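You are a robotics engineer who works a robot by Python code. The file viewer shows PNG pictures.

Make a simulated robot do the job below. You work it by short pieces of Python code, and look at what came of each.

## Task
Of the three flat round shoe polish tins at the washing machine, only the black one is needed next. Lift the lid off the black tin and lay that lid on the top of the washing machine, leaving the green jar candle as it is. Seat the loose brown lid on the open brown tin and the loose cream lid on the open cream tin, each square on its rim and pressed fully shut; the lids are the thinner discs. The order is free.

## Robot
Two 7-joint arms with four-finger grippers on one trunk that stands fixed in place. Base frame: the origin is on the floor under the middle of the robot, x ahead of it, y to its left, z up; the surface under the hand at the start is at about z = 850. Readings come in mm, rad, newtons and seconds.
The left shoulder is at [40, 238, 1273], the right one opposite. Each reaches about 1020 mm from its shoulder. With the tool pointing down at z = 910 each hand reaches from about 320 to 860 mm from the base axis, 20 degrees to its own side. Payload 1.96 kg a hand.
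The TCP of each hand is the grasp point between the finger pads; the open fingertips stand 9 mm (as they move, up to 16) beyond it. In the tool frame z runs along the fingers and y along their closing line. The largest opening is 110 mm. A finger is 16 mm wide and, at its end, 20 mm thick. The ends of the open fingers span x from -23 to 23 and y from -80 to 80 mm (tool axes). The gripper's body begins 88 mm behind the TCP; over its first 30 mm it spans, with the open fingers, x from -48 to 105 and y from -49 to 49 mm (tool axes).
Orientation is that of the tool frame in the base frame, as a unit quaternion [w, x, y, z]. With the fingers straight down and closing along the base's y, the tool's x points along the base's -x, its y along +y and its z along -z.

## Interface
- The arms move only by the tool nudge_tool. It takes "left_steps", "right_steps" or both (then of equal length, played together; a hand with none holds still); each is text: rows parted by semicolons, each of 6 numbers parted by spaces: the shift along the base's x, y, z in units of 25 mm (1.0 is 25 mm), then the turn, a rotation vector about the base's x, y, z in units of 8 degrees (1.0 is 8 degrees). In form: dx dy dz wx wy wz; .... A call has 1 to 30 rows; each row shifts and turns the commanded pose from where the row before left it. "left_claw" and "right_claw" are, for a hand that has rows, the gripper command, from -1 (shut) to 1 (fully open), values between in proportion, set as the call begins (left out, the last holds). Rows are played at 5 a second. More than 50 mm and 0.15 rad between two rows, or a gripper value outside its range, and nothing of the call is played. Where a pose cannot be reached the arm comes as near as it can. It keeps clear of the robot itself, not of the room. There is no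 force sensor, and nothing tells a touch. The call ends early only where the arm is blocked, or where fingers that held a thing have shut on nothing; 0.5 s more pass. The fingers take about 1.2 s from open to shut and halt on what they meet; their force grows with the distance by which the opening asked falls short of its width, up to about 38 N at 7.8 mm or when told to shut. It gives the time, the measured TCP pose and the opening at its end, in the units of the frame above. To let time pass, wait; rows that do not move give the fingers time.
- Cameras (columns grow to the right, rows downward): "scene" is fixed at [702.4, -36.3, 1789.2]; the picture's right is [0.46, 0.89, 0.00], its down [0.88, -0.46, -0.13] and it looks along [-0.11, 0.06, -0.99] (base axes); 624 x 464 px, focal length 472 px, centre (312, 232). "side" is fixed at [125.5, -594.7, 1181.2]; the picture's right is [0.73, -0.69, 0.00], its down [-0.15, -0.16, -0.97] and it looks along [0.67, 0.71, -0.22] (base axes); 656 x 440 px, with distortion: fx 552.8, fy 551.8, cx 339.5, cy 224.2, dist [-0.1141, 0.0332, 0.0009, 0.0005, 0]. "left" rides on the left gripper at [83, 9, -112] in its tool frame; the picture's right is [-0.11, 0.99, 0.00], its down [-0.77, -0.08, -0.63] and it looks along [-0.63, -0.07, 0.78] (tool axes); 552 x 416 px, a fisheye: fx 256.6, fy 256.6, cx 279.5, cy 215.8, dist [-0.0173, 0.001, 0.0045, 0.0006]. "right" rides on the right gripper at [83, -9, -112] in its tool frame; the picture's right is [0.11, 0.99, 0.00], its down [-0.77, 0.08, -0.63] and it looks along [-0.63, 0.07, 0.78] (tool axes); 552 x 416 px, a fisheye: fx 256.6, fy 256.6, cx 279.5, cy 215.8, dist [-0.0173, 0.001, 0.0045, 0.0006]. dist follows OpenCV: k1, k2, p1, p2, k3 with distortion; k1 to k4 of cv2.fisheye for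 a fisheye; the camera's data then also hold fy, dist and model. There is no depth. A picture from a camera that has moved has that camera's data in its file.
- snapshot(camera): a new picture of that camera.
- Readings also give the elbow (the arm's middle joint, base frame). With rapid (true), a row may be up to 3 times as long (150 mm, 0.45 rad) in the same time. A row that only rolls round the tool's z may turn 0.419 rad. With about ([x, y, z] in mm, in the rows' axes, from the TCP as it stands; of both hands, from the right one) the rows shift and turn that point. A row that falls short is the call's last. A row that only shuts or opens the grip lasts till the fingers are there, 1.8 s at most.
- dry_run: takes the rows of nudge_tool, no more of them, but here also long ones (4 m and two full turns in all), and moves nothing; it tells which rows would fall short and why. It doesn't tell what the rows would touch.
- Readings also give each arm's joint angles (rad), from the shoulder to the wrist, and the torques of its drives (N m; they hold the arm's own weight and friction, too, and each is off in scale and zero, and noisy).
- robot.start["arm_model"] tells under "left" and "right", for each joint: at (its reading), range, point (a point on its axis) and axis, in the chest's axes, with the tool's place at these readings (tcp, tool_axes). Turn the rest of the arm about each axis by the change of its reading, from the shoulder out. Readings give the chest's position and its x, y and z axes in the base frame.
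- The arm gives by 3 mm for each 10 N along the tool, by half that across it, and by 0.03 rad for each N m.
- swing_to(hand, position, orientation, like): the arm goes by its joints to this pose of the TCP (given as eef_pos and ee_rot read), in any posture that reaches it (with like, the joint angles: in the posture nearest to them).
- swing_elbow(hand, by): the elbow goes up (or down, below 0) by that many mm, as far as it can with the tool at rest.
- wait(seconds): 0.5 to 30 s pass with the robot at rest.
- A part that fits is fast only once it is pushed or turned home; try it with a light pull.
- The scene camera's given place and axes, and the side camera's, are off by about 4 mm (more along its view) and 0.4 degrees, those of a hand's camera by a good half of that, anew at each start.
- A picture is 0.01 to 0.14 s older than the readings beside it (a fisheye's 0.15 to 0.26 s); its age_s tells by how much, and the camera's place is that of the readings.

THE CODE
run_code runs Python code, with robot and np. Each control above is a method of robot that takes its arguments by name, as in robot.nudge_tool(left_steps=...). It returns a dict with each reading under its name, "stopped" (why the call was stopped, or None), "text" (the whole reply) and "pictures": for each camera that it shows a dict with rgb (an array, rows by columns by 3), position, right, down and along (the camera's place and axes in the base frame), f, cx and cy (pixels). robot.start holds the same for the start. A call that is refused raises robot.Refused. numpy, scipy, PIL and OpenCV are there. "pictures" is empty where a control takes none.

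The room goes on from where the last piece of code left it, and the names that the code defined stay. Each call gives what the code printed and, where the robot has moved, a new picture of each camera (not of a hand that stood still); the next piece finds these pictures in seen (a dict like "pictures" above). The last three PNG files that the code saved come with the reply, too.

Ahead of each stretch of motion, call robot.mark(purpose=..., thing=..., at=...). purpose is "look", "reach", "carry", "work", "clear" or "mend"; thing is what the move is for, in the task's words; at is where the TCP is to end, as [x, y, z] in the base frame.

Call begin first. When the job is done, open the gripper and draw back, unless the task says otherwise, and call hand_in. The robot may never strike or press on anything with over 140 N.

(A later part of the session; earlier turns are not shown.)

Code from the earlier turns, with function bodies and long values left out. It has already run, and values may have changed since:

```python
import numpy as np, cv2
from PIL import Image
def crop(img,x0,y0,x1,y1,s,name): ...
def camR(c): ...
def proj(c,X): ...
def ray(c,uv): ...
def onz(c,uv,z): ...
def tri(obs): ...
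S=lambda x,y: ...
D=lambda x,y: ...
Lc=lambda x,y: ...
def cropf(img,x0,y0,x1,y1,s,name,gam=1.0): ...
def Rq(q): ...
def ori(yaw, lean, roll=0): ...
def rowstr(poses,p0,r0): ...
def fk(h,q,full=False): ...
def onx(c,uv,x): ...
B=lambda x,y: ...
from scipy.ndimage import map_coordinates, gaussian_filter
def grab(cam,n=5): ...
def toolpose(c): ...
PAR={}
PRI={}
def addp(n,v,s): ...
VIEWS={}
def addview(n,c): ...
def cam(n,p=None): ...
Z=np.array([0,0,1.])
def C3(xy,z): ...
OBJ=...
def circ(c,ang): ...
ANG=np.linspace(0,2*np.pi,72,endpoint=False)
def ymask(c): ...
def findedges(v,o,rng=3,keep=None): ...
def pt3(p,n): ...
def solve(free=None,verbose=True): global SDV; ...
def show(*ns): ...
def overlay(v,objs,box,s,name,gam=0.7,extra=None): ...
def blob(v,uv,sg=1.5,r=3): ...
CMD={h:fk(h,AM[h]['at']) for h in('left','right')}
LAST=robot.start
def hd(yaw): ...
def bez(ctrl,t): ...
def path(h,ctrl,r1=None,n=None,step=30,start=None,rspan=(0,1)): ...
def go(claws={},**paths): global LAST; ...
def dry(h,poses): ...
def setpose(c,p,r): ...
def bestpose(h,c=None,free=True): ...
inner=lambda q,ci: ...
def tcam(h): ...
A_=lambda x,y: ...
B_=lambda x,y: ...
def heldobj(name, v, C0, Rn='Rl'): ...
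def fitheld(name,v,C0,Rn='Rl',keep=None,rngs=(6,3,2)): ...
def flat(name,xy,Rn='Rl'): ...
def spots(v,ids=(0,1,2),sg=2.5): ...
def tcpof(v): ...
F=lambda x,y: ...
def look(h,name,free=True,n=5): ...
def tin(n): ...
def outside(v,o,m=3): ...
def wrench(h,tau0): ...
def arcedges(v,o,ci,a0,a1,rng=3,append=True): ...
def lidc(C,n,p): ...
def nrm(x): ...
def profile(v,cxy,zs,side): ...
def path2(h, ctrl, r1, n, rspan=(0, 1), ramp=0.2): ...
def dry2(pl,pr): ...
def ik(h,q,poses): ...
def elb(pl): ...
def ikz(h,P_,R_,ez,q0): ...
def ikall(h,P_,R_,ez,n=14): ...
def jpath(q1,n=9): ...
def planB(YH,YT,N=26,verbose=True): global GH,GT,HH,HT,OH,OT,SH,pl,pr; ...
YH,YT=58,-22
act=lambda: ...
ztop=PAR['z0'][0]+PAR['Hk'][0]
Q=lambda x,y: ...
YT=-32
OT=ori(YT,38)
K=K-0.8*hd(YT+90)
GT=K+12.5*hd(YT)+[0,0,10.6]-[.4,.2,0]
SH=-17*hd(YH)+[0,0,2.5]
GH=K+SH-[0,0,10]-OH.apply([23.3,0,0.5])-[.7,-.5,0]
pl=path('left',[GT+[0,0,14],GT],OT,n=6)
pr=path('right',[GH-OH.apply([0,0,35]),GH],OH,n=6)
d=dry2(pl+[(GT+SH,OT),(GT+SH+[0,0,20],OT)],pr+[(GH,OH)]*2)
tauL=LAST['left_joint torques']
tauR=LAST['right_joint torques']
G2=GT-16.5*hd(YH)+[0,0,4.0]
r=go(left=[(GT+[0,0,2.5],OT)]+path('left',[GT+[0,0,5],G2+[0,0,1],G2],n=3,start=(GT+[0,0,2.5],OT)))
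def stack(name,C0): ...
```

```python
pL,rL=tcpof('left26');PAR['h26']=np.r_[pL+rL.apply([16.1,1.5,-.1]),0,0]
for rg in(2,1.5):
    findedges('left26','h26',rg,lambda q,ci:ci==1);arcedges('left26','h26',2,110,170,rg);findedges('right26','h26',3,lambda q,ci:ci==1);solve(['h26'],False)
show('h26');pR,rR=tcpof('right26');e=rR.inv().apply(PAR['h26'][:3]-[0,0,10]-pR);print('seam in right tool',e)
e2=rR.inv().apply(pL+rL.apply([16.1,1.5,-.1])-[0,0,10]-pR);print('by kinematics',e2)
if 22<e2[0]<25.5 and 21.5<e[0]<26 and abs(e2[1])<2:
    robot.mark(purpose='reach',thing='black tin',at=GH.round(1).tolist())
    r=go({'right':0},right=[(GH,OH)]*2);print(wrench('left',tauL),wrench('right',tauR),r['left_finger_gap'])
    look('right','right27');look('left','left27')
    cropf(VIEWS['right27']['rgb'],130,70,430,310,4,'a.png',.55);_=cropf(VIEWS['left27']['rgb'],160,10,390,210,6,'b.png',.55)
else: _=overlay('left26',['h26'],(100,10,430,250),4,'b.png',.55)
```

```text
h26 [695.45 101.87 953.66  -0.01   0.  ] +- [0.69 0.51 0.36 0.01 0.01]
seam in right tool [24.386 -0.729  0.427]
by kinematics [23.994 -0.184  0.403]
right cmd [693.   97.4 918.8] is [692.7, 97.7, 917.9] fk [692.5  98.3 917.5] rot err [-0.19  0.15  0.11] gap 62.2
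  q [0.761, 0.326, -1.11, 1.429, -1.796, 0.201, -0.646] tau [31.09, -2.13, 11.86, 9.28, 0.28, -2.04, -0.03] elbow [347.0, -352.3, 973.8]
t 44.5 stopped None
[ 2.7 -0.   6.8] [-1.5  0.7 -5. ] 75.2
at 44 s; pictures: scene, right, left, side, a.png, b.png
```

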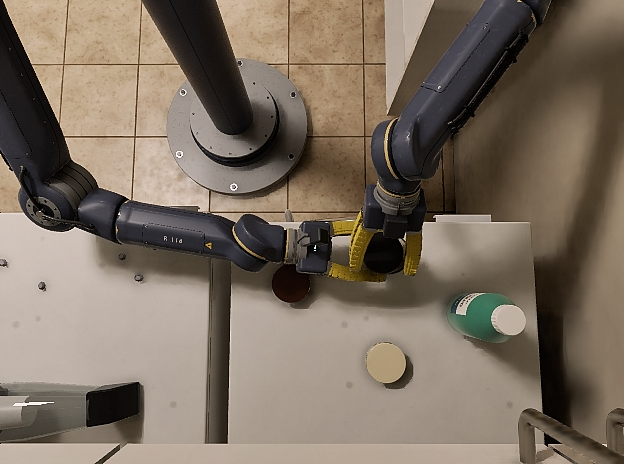

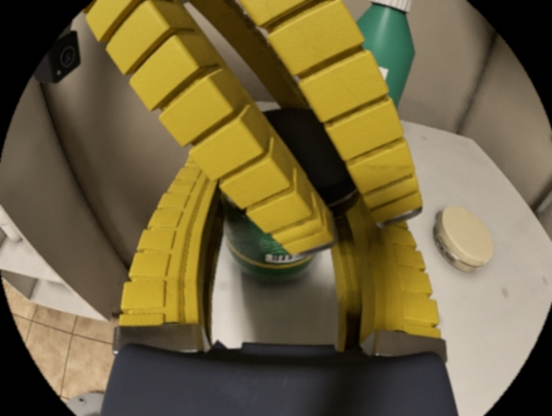

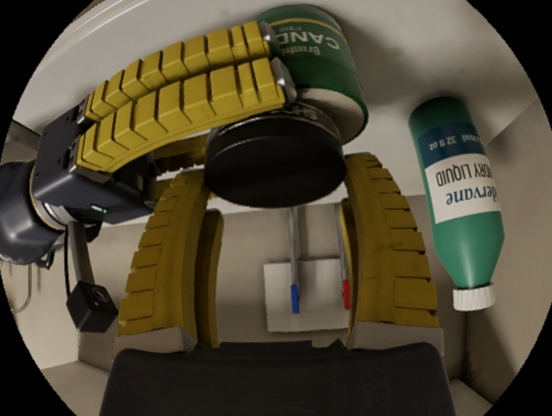

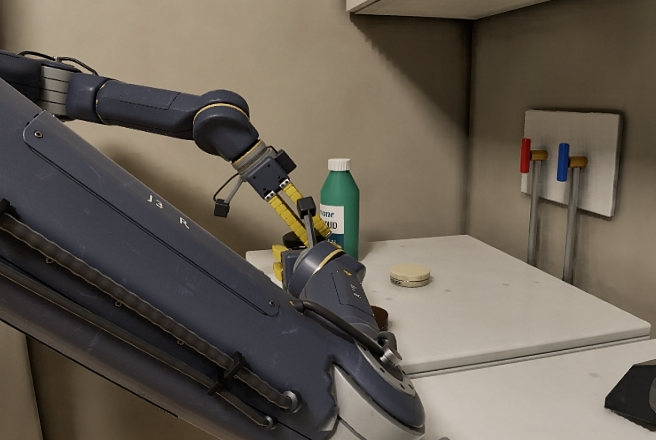

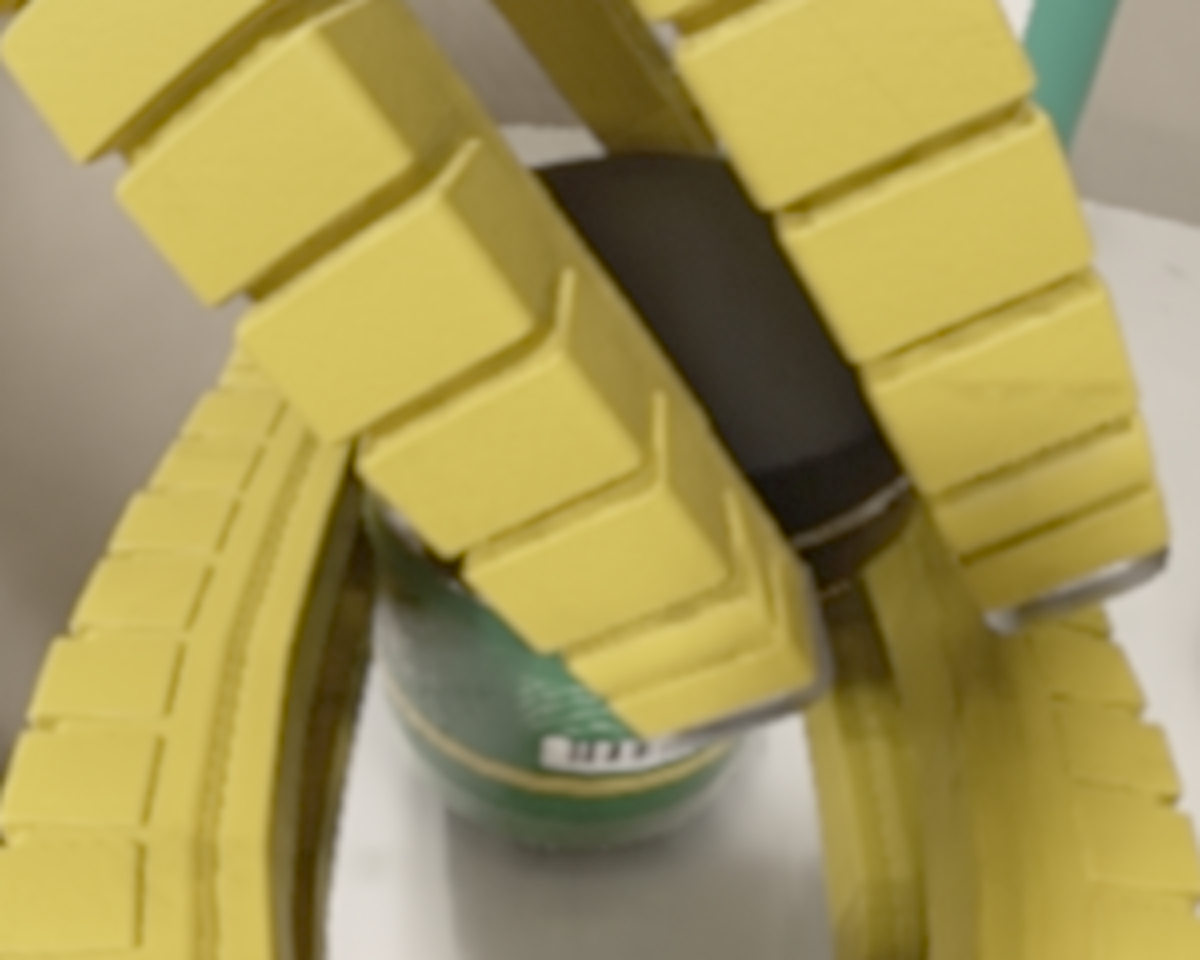

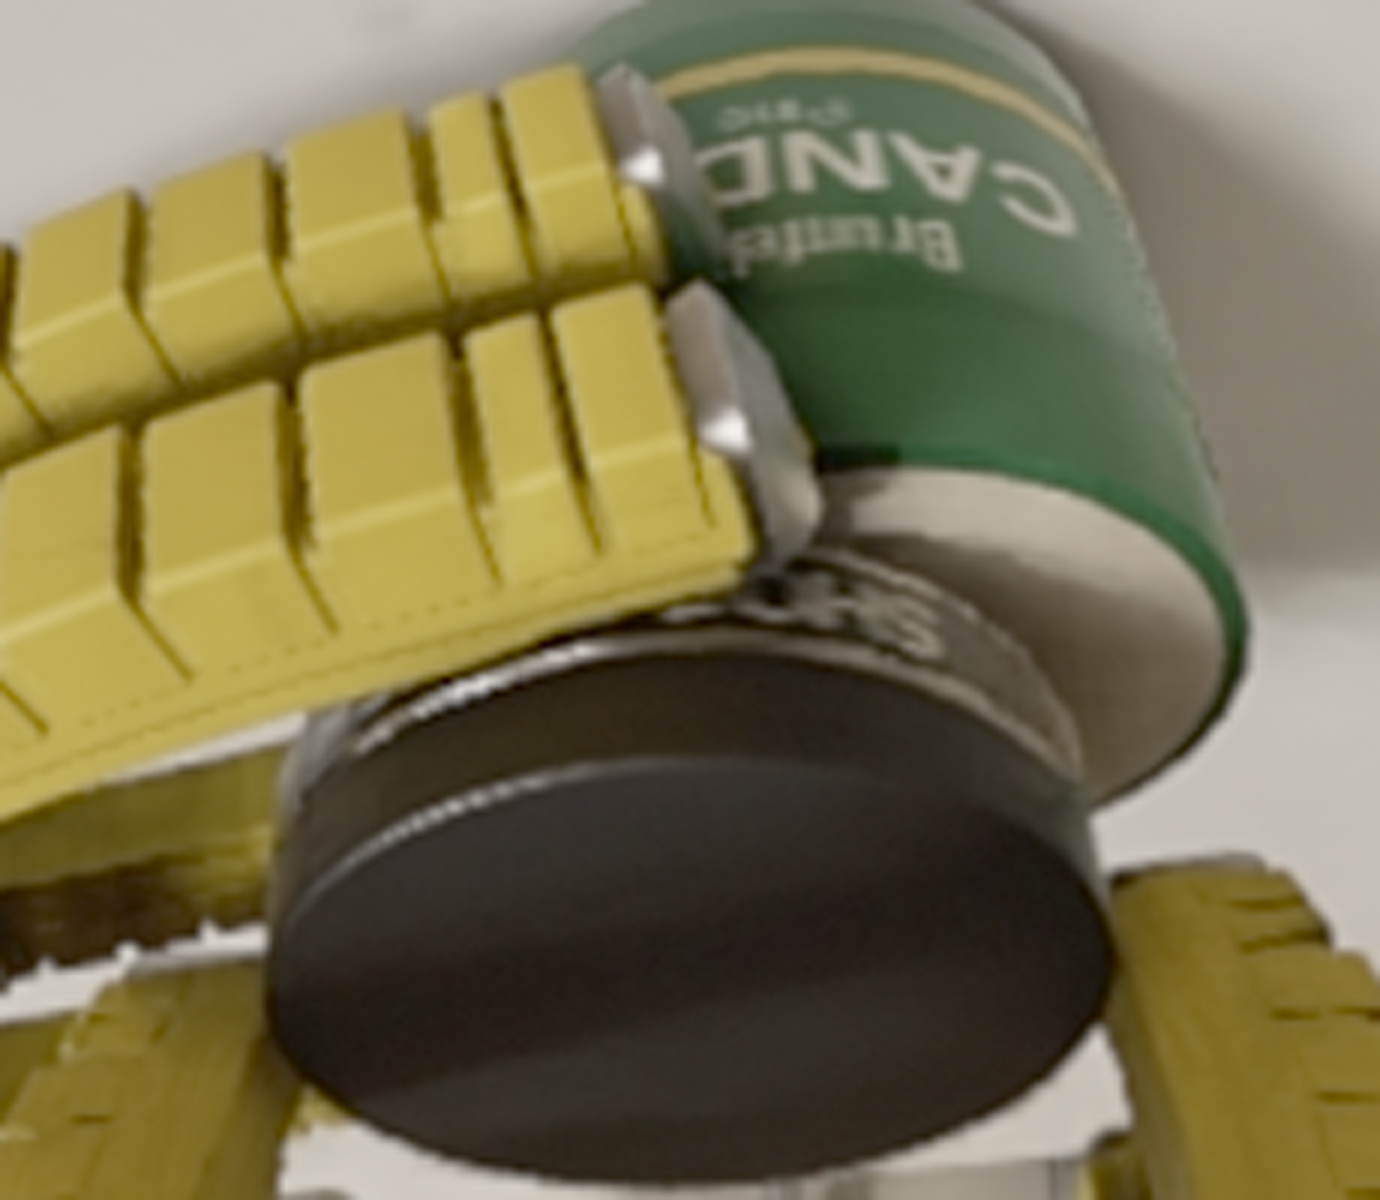

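```python
print(LAST['text'])
setpose(VIEWS['left27'],*bestpose('left',None,False));setpose(VIEWS['right27'],*bestpose('right',None,False))
pL,rL=tcpof('left27');stack('h27',pL+rL.apply([16.1,1.5,-.1]));PAR['h27'][3:]=-0.13*hd(YT)[:2];PRI['h27']=(PAR['h27'].copy(),np.array([3,3,3,.3,.3]))
for rg in(5,2,1.5):
    findedges('left27','h27',rg,lambda q,ci:ci==1);arcedges('left27','h27',2,105,160,min(rg,2));arcedges('left27','h27',1,105,190,min(rg,2));solve(['h27'],False)
show('h27');n=nrm(PAR['h27']);print('tilt fwd/side',np.degrees([n@hd(YT),n@hd(YH)]))
for h in('left','right'): p,r_=tcpof(h+'27');print(h,p,p-CMD[h][0],r_.inv().apply(PAR['h27'][:3]-p))
overlay('left27',['h27'],(160,10,390,220),5,'a.png',.55)
addview('scene27',grab('scene'))
Image.fromarray(np.hstack([cropf(VIEWS[v]['rgb'],325,205,435,300,7,None,.5) for v in('scene0','scene27')])).save('b.png')
Image.fromarray(np.hstack([cropf(VIEWS[v]['rgb'],180,150,400,360,3,None,.5) for v in('right26','right27')])).save('c.png')
```

```text
t: 44.5
left_eef_pos: [707.8, 92.5, 966.7]
left_ee_rot: [0.316, 0.262, 0.907, -0.091]
left_finger_gap: 75.2
left_joint angles: [1.4, 0.604, -1.656, 1.726, -2.473, 1.031, -2.641]
left_joint torques: [26.19, 2.31, 9.95, 2.86, 0.9, 0.28, 0.05]
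left_elbow: [418.0, 459.9, 1202.8]
right_eef_pos: [692.7, 97.7, 917.9]
right_ee_rot: [-0.318, 0.661, 0.367, 0.572]
right_finger_gap: 62.2
right_joint angles: [0.761, 0.326, -1.11, 1.429, -1.796, 0.201, -0.646]
right_joint torques: [31.09, -2.13, 11.86, 9.28, 0.28, -2.04, -0.03]
right_elbow: [347.0, -352.3, 973.8]
right joints allow a turn about the tool's z of: [4.014, -3.665]
chest position: [-0.8, 0.4, 1274.0]
chest axes: [[1.0, -0.0001, 0.0001], [0.0001, 1.0, 0.0001], [-0.0001, -0.0001, 1.0]]
h27 [697.15 101.04 956.79  -0.13   0.08] +- [0.64 0.41 0.32 0.01 0.01]
tilt fwd/side [-8.82  -0.275]
left [707.8  92.5 966.7] [ 1.651 -1.167  2.764] [16.783  1.542 -0.661]
right [692.7  97.7 917.9] [-0.302  0.303 -0.933] [39.235  1.994 -0.442]
at 44 s; pictures: a.png, b.png, c.png
```

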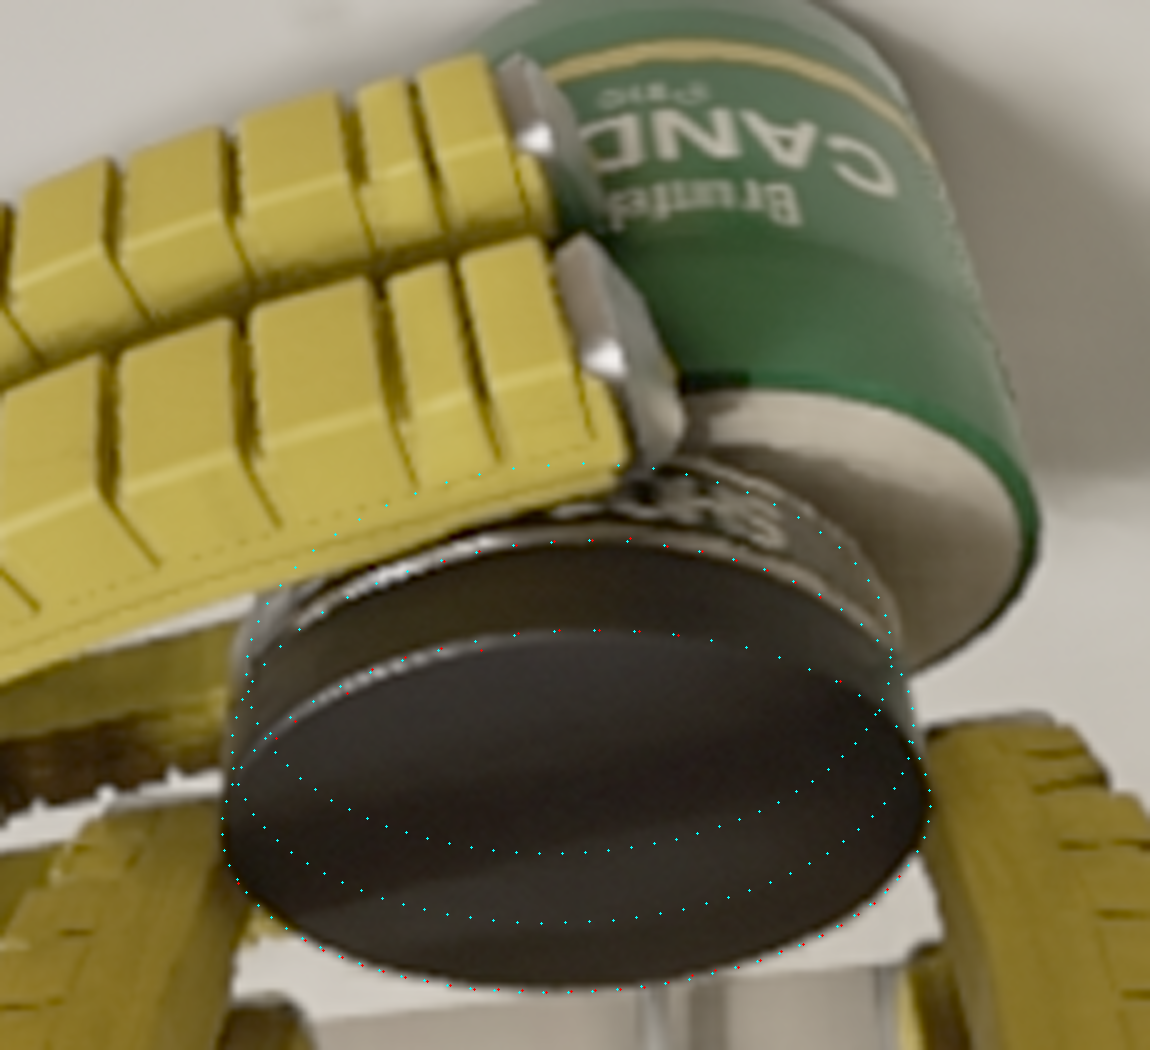

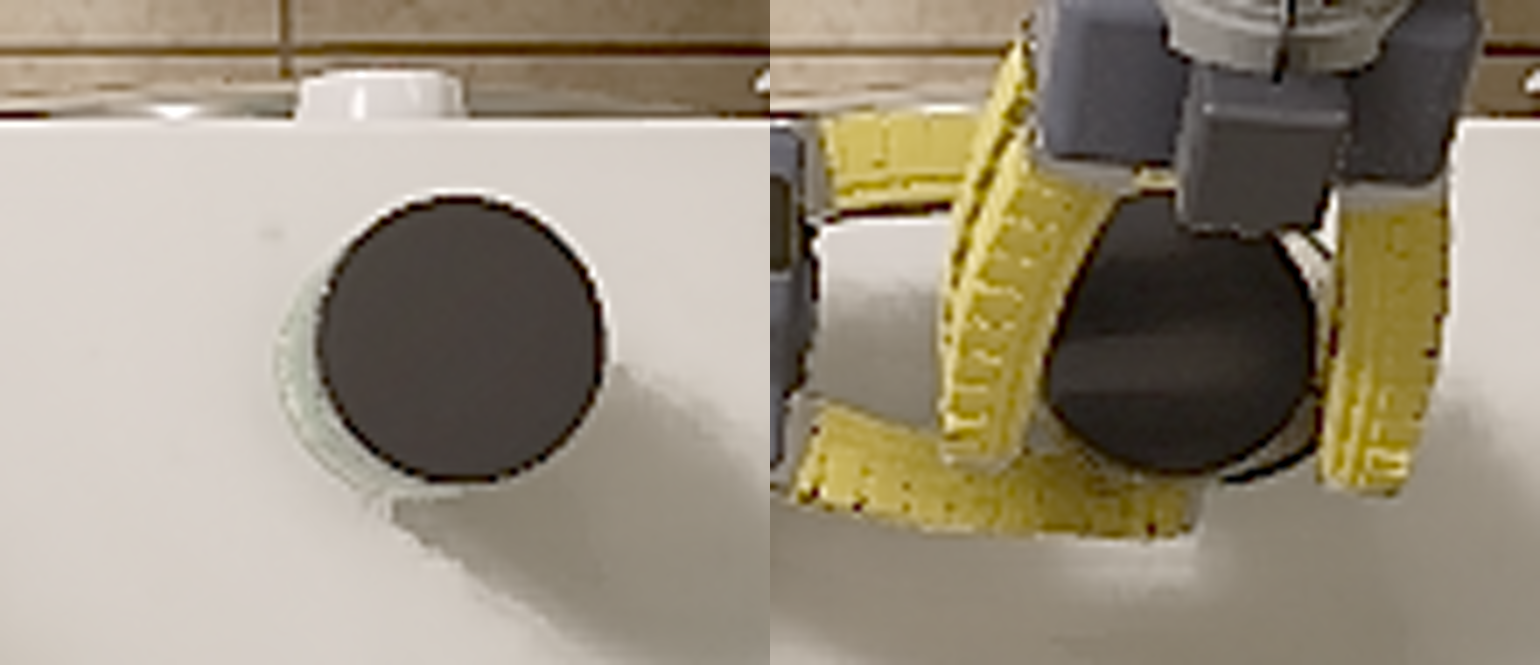

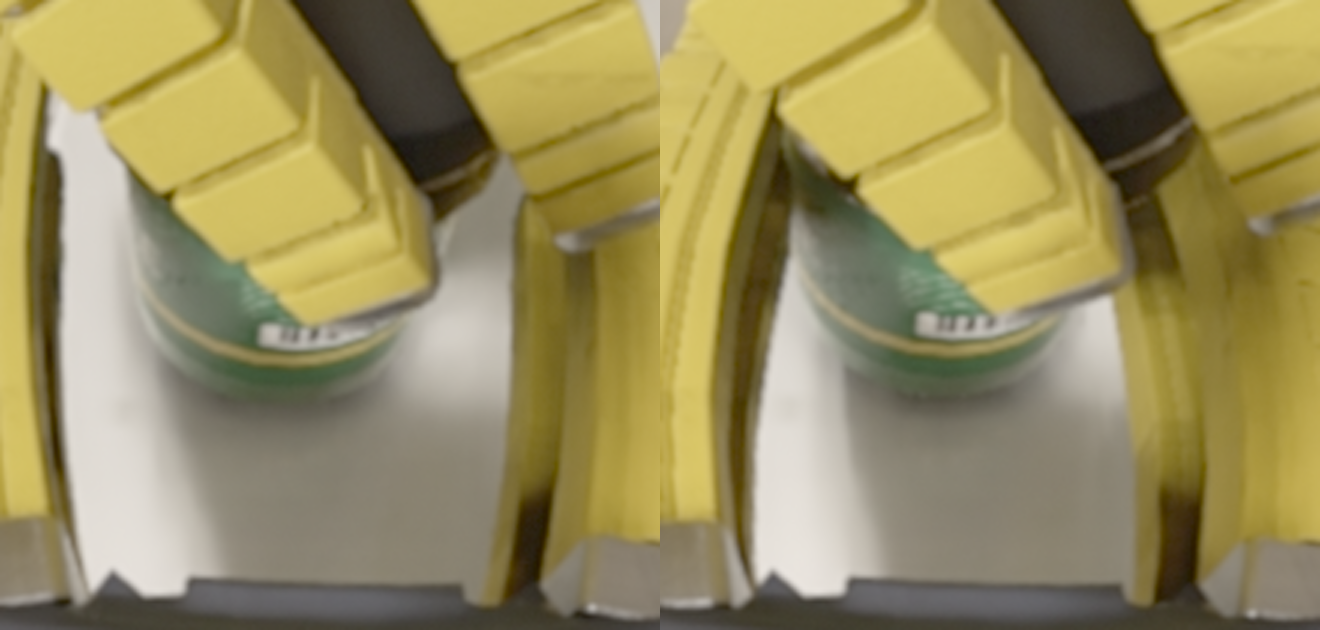

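```python
robot.mark(purpose='mend',thing='black tin',at=GH.round(1).tolist())
r=go({'right':84},right=[(GH,OH)]);print(wrench('left',tauL),wrench('right',tauR),r['left_finger_gap'],r['left_eef_pos'])
look('right','right28');look('left','left28')
def fittin(v,name,tilt):
    pL,rL=tcpof(v);stack(name,pL+rL.apply([16.1,1.5,-.1]));PAR[name][3:]=np.tan(np.radians(tilt))*hd(YT)[:2];PRI[name]=(PAR[name].copy(),np.array([2,2,2,.3,.3]))
    for rg in(6,3,1.5):
        findedges(v,name,rg,lambda q,ci:ci==1)
        if rg<6: arcedges(v,name,2,105,160,1.5);arcedges(v,name,1,105,190,2)
        solve([name],False)
    show(name);n=nrm(PAR[name]);print('tilt fwd/side',np.degrees([n@hd(YT),n@hd(YH)]),'in left tool',rL.inv().apply(PAR[name][:3]-pL))
fittin('left28','h28',-7)
ex=circ((C3(PAR['k'],ztop-20.8),37.3,Z),ANG[::2])
overlay('left28',['h28'],(160,10,390,220),5,'a.png',.55,ex)
ims=[]
for vl,vr in(('left23','right23'),('left24','right24')):
    p,r_=tcpof(vr);xs=np.arange(30,-30,-.1);ys=np.arange(-75,-35,.1);X,Y=np.meshgrid(xs,ys,indexing='ij')
    uv=proj(cam(vl),p+r_.apply(np.c_[X.ravel(),Y.ravel(),10+(Y.ravel()+50)*.25]))-.5
    im=np.stack([map_coordinates(VIEWS[vl]['rgb'][...,k],[uv[:,1],uv[:,0]],order=3) for k in range(3)],1).reshape(len(xs),len(ys),3);im=255*(np.clip(im,0,255)/255)**.6;im[::50,::5]=(255,0,0);im[::5,::50]=(255,0,0);ims.append(im)
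Image.fromarray(np.hstack(ims).astype(np.uint8)).save('b.png')
_=overlay('left26',['h26'],(160,10,390,220),5,'c.png',.55,ex)
```

```text
right cmd [693.   97.4 918.8] is [694.0, 98.8, 919.5] fk [694.4  98.1 920.5] rot err [-0.14  0.09  0.29] gap 84.2
  q [0.766, 0.326, -1.11, 1.428, -1.791, 0.201, -0.649] tau [25.9, -1.88, 9.35, 7.67, 0.18, -0.83, 0.03] elbow [349.2, -351.2, 972.7]
t 45.2 stopped None
[-2.4  1.8  1.9] [ 0.3 -0.   1. ] 74.9 [706.6, 93.9, 963.6]
h28 [695.76 101.89 953.74  -0.13   0.09] +- [0.73 0.44 0.38 0.01 0.01]
tilt fwd/side [-8.8    0.334] in left tool [16.417  1.888 -0.049]
at 45 s; pictures: scene, right, left, side, a.png, b.png, c.png
```

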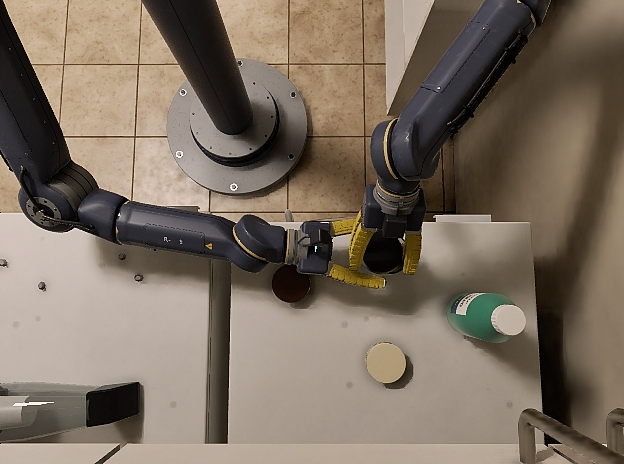

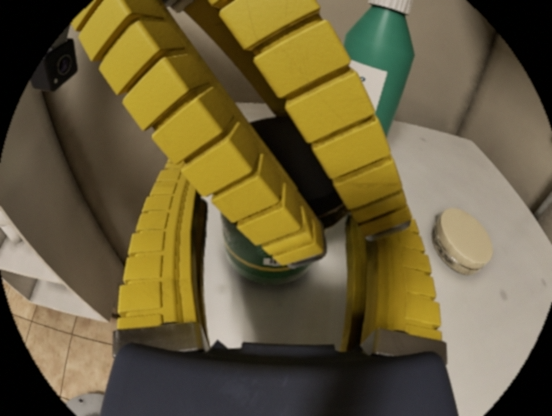

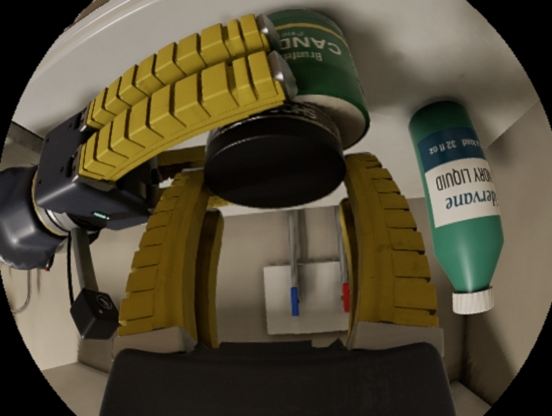

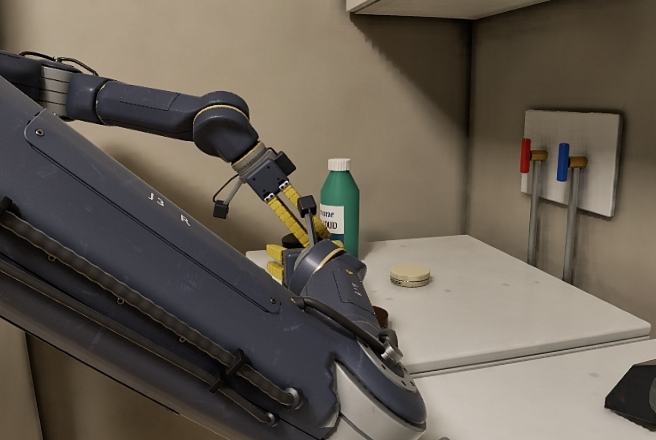

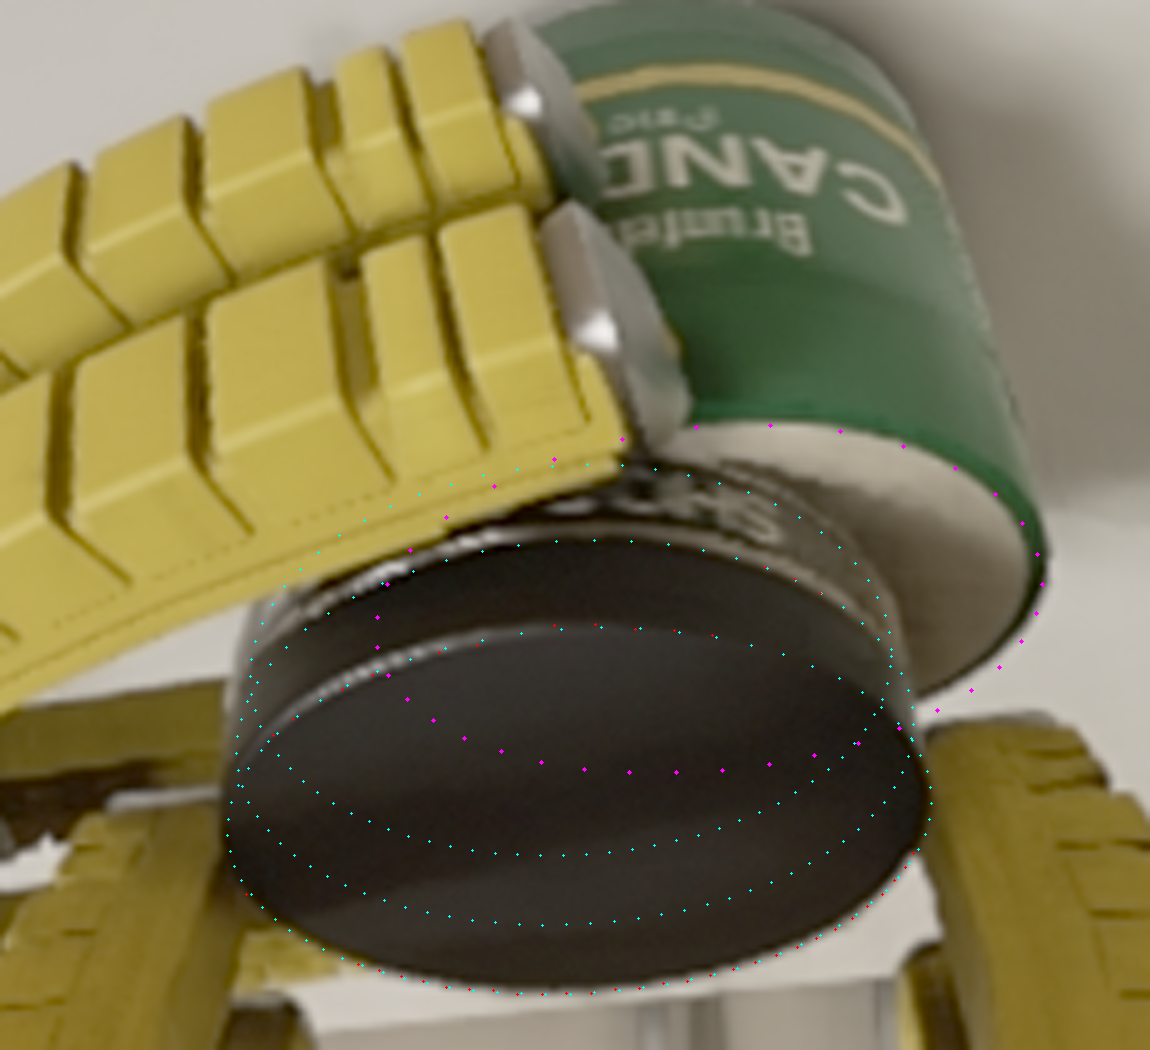

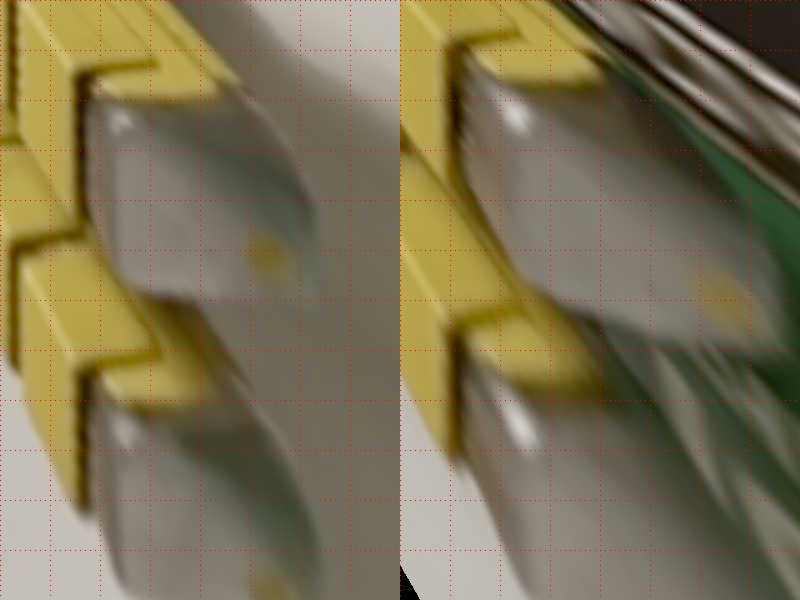

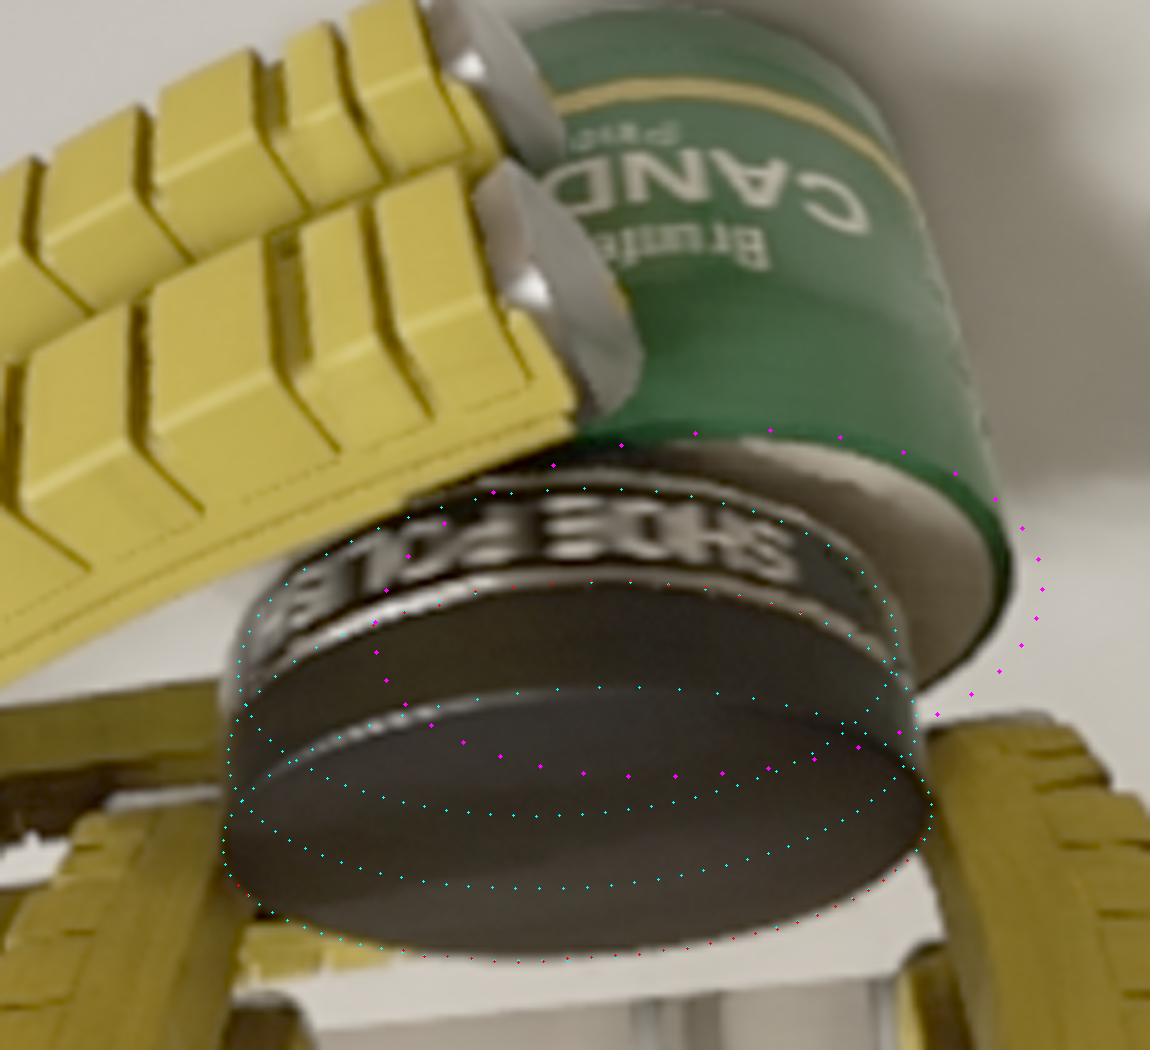

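```python
Rr=lambda x,y:(130+x/4,50+y/4);Ll=lambda x,y:(100+x/4,20+y/4)
p,r_=tcpof('right24')
for a,b in(((133,433),(448,262)),((123,456),(368,300)),((112,480),(298,335)),((84,530),(192,385)),((58,590),(105,430)),((30,668),(25,490))):
    X,e=tri([(cam('right24'),Rr(*a)),(cam('left24'),Ll(*b))]);print(r_.inv().apply(X-p),e)
def ortho(v,x,s=6):
    ys=np.arange(-70,70,1/s);zs=np.arange(25,-90,-1/s);Zz,Y=np.meshgrid(zs,ys,indexing='ij');uv=proj(tcam(VIEWS[v]['cam']),np.c_[np.full(Y.size,x),Y.ravel(),Zz.ravel()])-.5
    im=np.stack([map_coordinates(VIEWS[v]['rgb'][...,k],[uv[:,1],uv[:,0]],order=3) for k in range(3)],1).reshape(len(zs),len(ys),3);im=255*(np.clip(im,0,255)/255)**.7
    im[5*s::10*s,::4]=(255,0,0);im[::4,::10*s]=(255,0,0);return im
Image.fromarray(np.hstack([ortho('right27',22),ortho('right13',22)]).astype(np.uint8)).save('a.png')
Image.fromarray(np.hstack([cropf(VIEWS['left23']['rgb'],105,10,175,110,9,None,.7),cropf(VIEWS['left23']['rgb'],145,120,215,220,9,None,.6)])).save('b.png')
# the candle's rim before and after
for v in('left26','left28'):
    addp('rim'+v,PAR['k'],10)
addp('Rrim',36.5,2)
for v in('left26','left28'):
    OBJ['rim'+v]=(lambda v:lambda p:[(C3(p['rim'+v],ztop-20.8),p['Rrim'][0],Z)])(v)
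    for rg in(6,2): arcedges(v,'rim'+v,0,25,60,rg,False);solve(['rim'+v],False)
    show('rim'+v)
Image.fromarray(np.hstack([cropf(VIEWS[v]['rgb'],205,205,345,295,5,None,.5) for v in('right26','right28')])).save('c.png')
```

```text
[ 21.593 -66.662   4.882] [array([ 0.2, -0.2]), array([-0.3, -0.3])]
[ 21.782 -65.275  -2.363] [array([ 0., -0.]), array([-0., -0.])]
[ 21.952 -64.121  -9.036] [array([-0.1,  0.1]), array([0.2, 0.1])]
[ 21.78  -62.944 -20.286] [array([ 0.2, -0.1]), array([-0.3, -0.1])]
[ 21.154 -61.481 -31.174] [array([ 0.5, -0.3]), array([-0.7, -0.3])]
[ 21.158 -58.631 -44.015] [array([ 1.4, -0.7]), array([-1.4, -0.4])]
rimleft26 [700.34 114.65] +- [0.9  0.85]
rimleft28 [701.51 118.26] +- [0.91 0.86]
at 45 s; pictures: a.png, b.png, c.png
```

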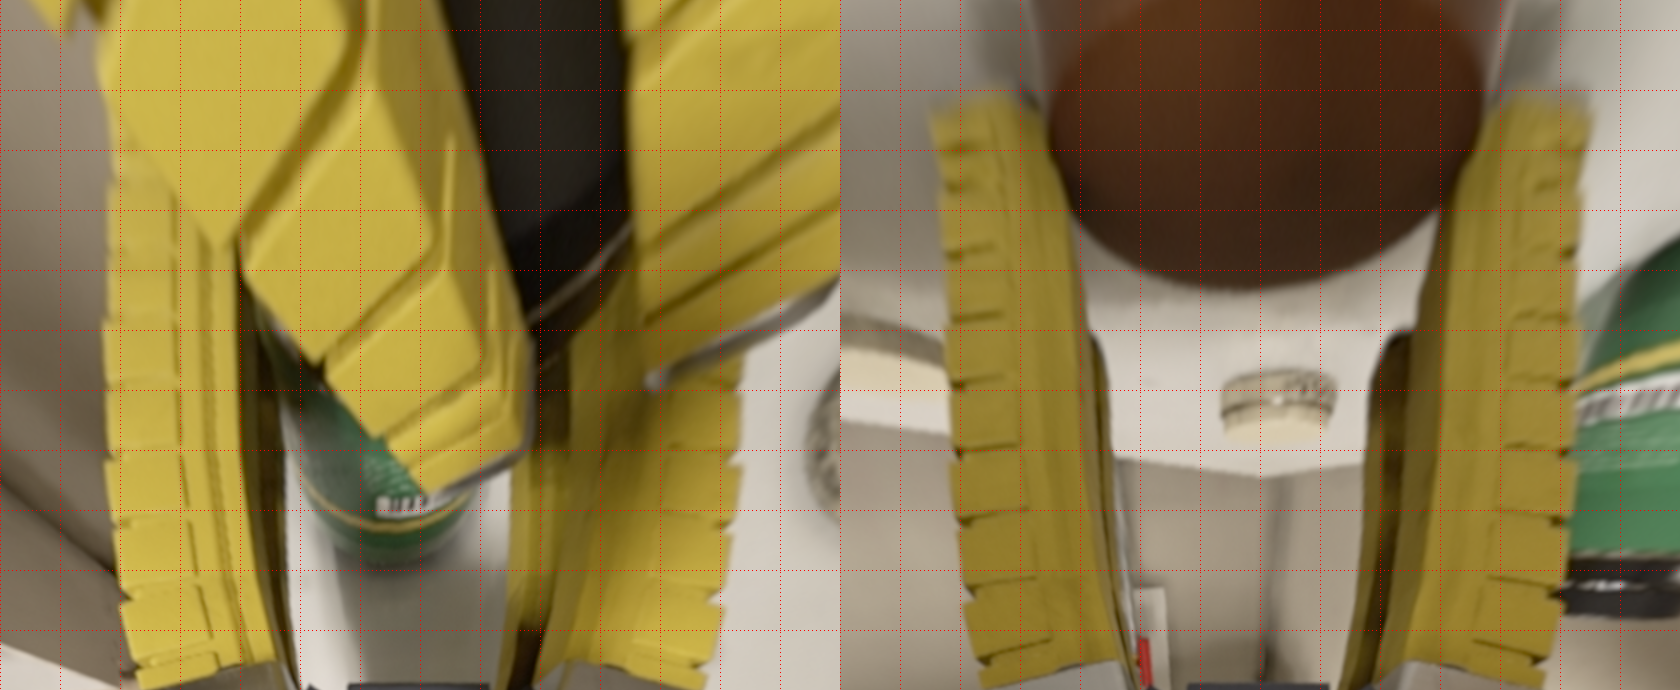

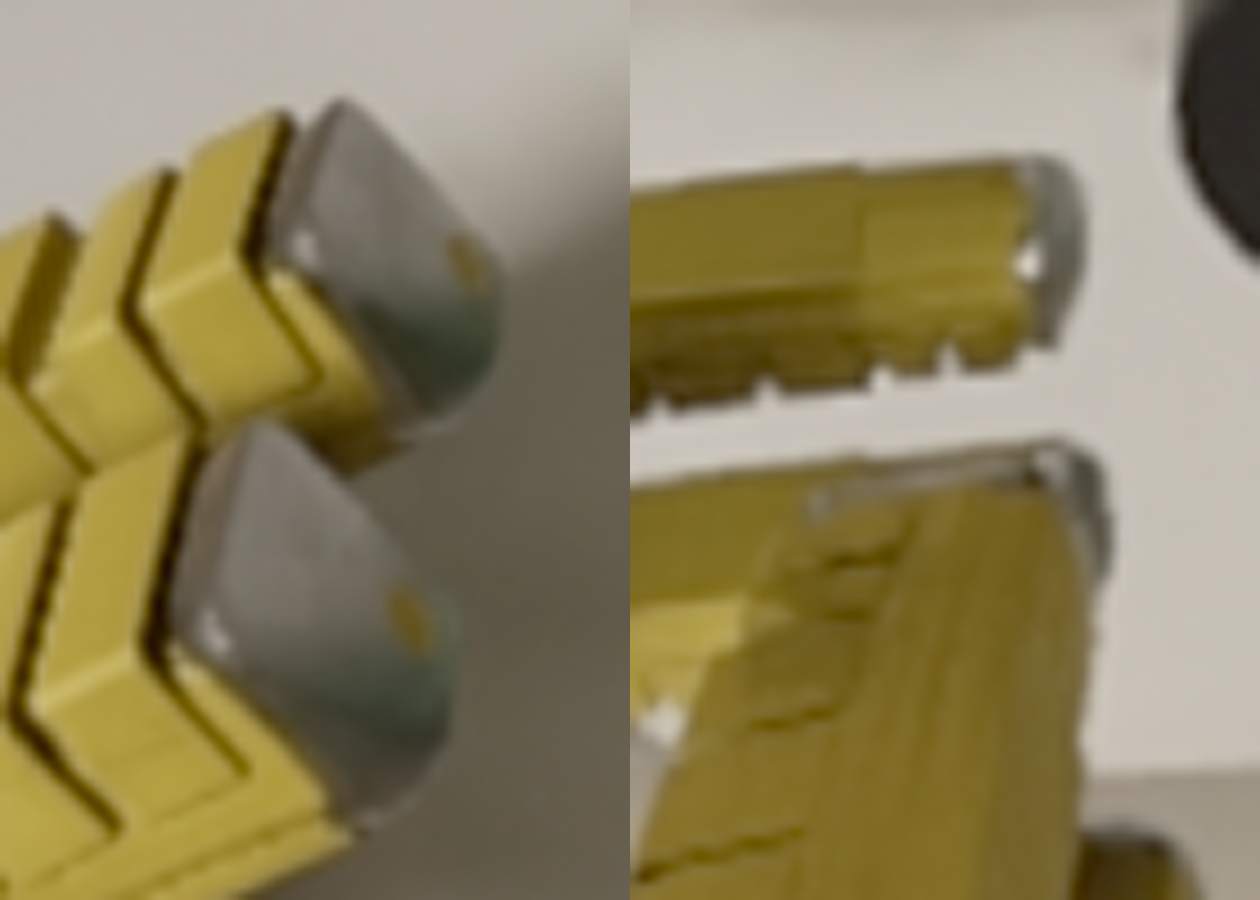

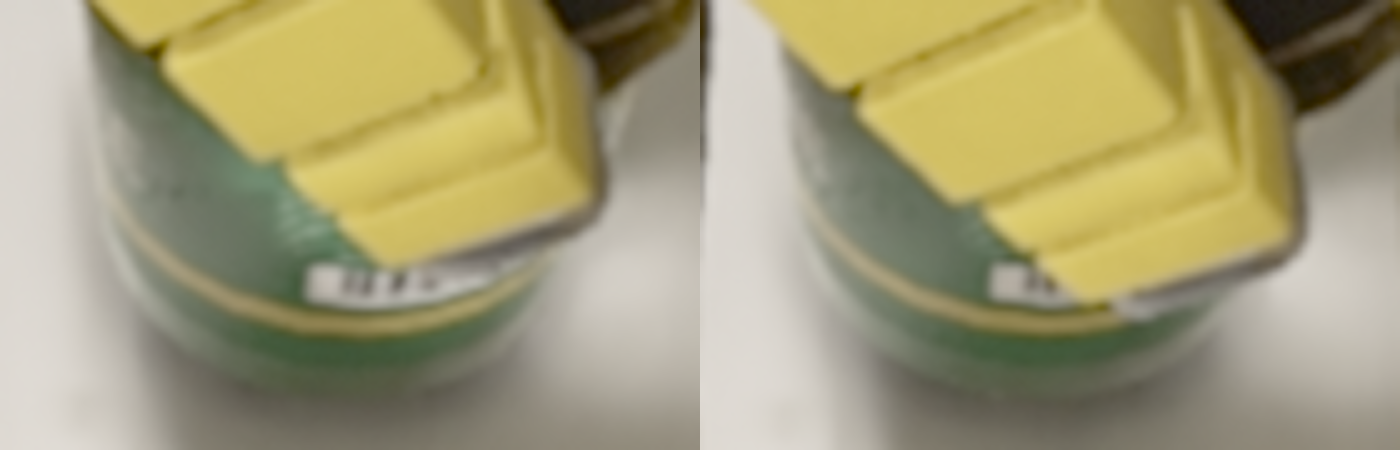

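```python
dS=5*hd(YH)-1.0*hd(YT)
G3=G2+dS+[0,0,-5.5];GH2=GH+dS+[0,0,0.7]-0.5*hd(YT)
robot.mark(purpose='mend',thing='black tin',at=G3.round(1).tolist())
pl=[(G2+dS*.3+[0,0,1.2],OT),(G2+dS*.85+[0,0,1.0],OT),(G2+dS+[0,0,-1.5],OT),(G2+dS+[0,0,-4],OT),(G3,OT)]
r=go(left=pl,right=path('right',[GH2],n=5));print(wrench('left',tauL),wrench('right',tauR))
look('right','right29');look('left','left29',False)
fittin('left29','h29',-2)
pR,rR=tcpof('right29');print('seam in right tool',rR.inv().apply(PAR['h29'][:3]-10*nrm(PAR['h29'])-pR))
overlay('left29',['h29'],(160,10,390,220),5,'a.png',.55);_=overlay('right29',['h29'],(130,70,430,310),4,'b.png',.55)
```

```text
left cmd [708.   98.4 958.4] is [708.2, 98.5, 959.6] fk [707.3  97.8 958.5] rot err [-0.02  0.12  0.05] gap 75.0
  q [1.391, 0.607, -1.662, 1.716, -2.468, 1.021, -2.648] tau [30.31, 1.92, 13.44, 2.21, -0.39, -0.62, 0.07] elbow [414.4, 464.1, 1201.4]
right cmd [694.4 102.4 919.5] is [695.2, 101.6, 919.7] fk [694.9 101.6 919.3] rot err [-0.11  0.01  0.11] gap 84.2
  q [0.766, 0.318, -1.11, 1.421, -1.803, 0.202, -0.642] tau [26.25, -1.84, 9.39, 8.22, 0.19, -0.86, 0.01] elbow [347.0, -350.2, 974.0]
t 46.5 stopped None
[-1.2  1.2  2.1] [ 1.4  0.7 -0. ]
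h29 [697.61 106.01 949.05  -0.04   0.02] +- [0.57 0.41 0.3  0.   0.01]
tilt fwd/side [-2.32  -0.305] in left tool [16.63   1.365 -0.626]
seam in right tool [19.965  0.583  2.075]
at 47 s; pictures: scene, right, left, side, a.png, b.png
```

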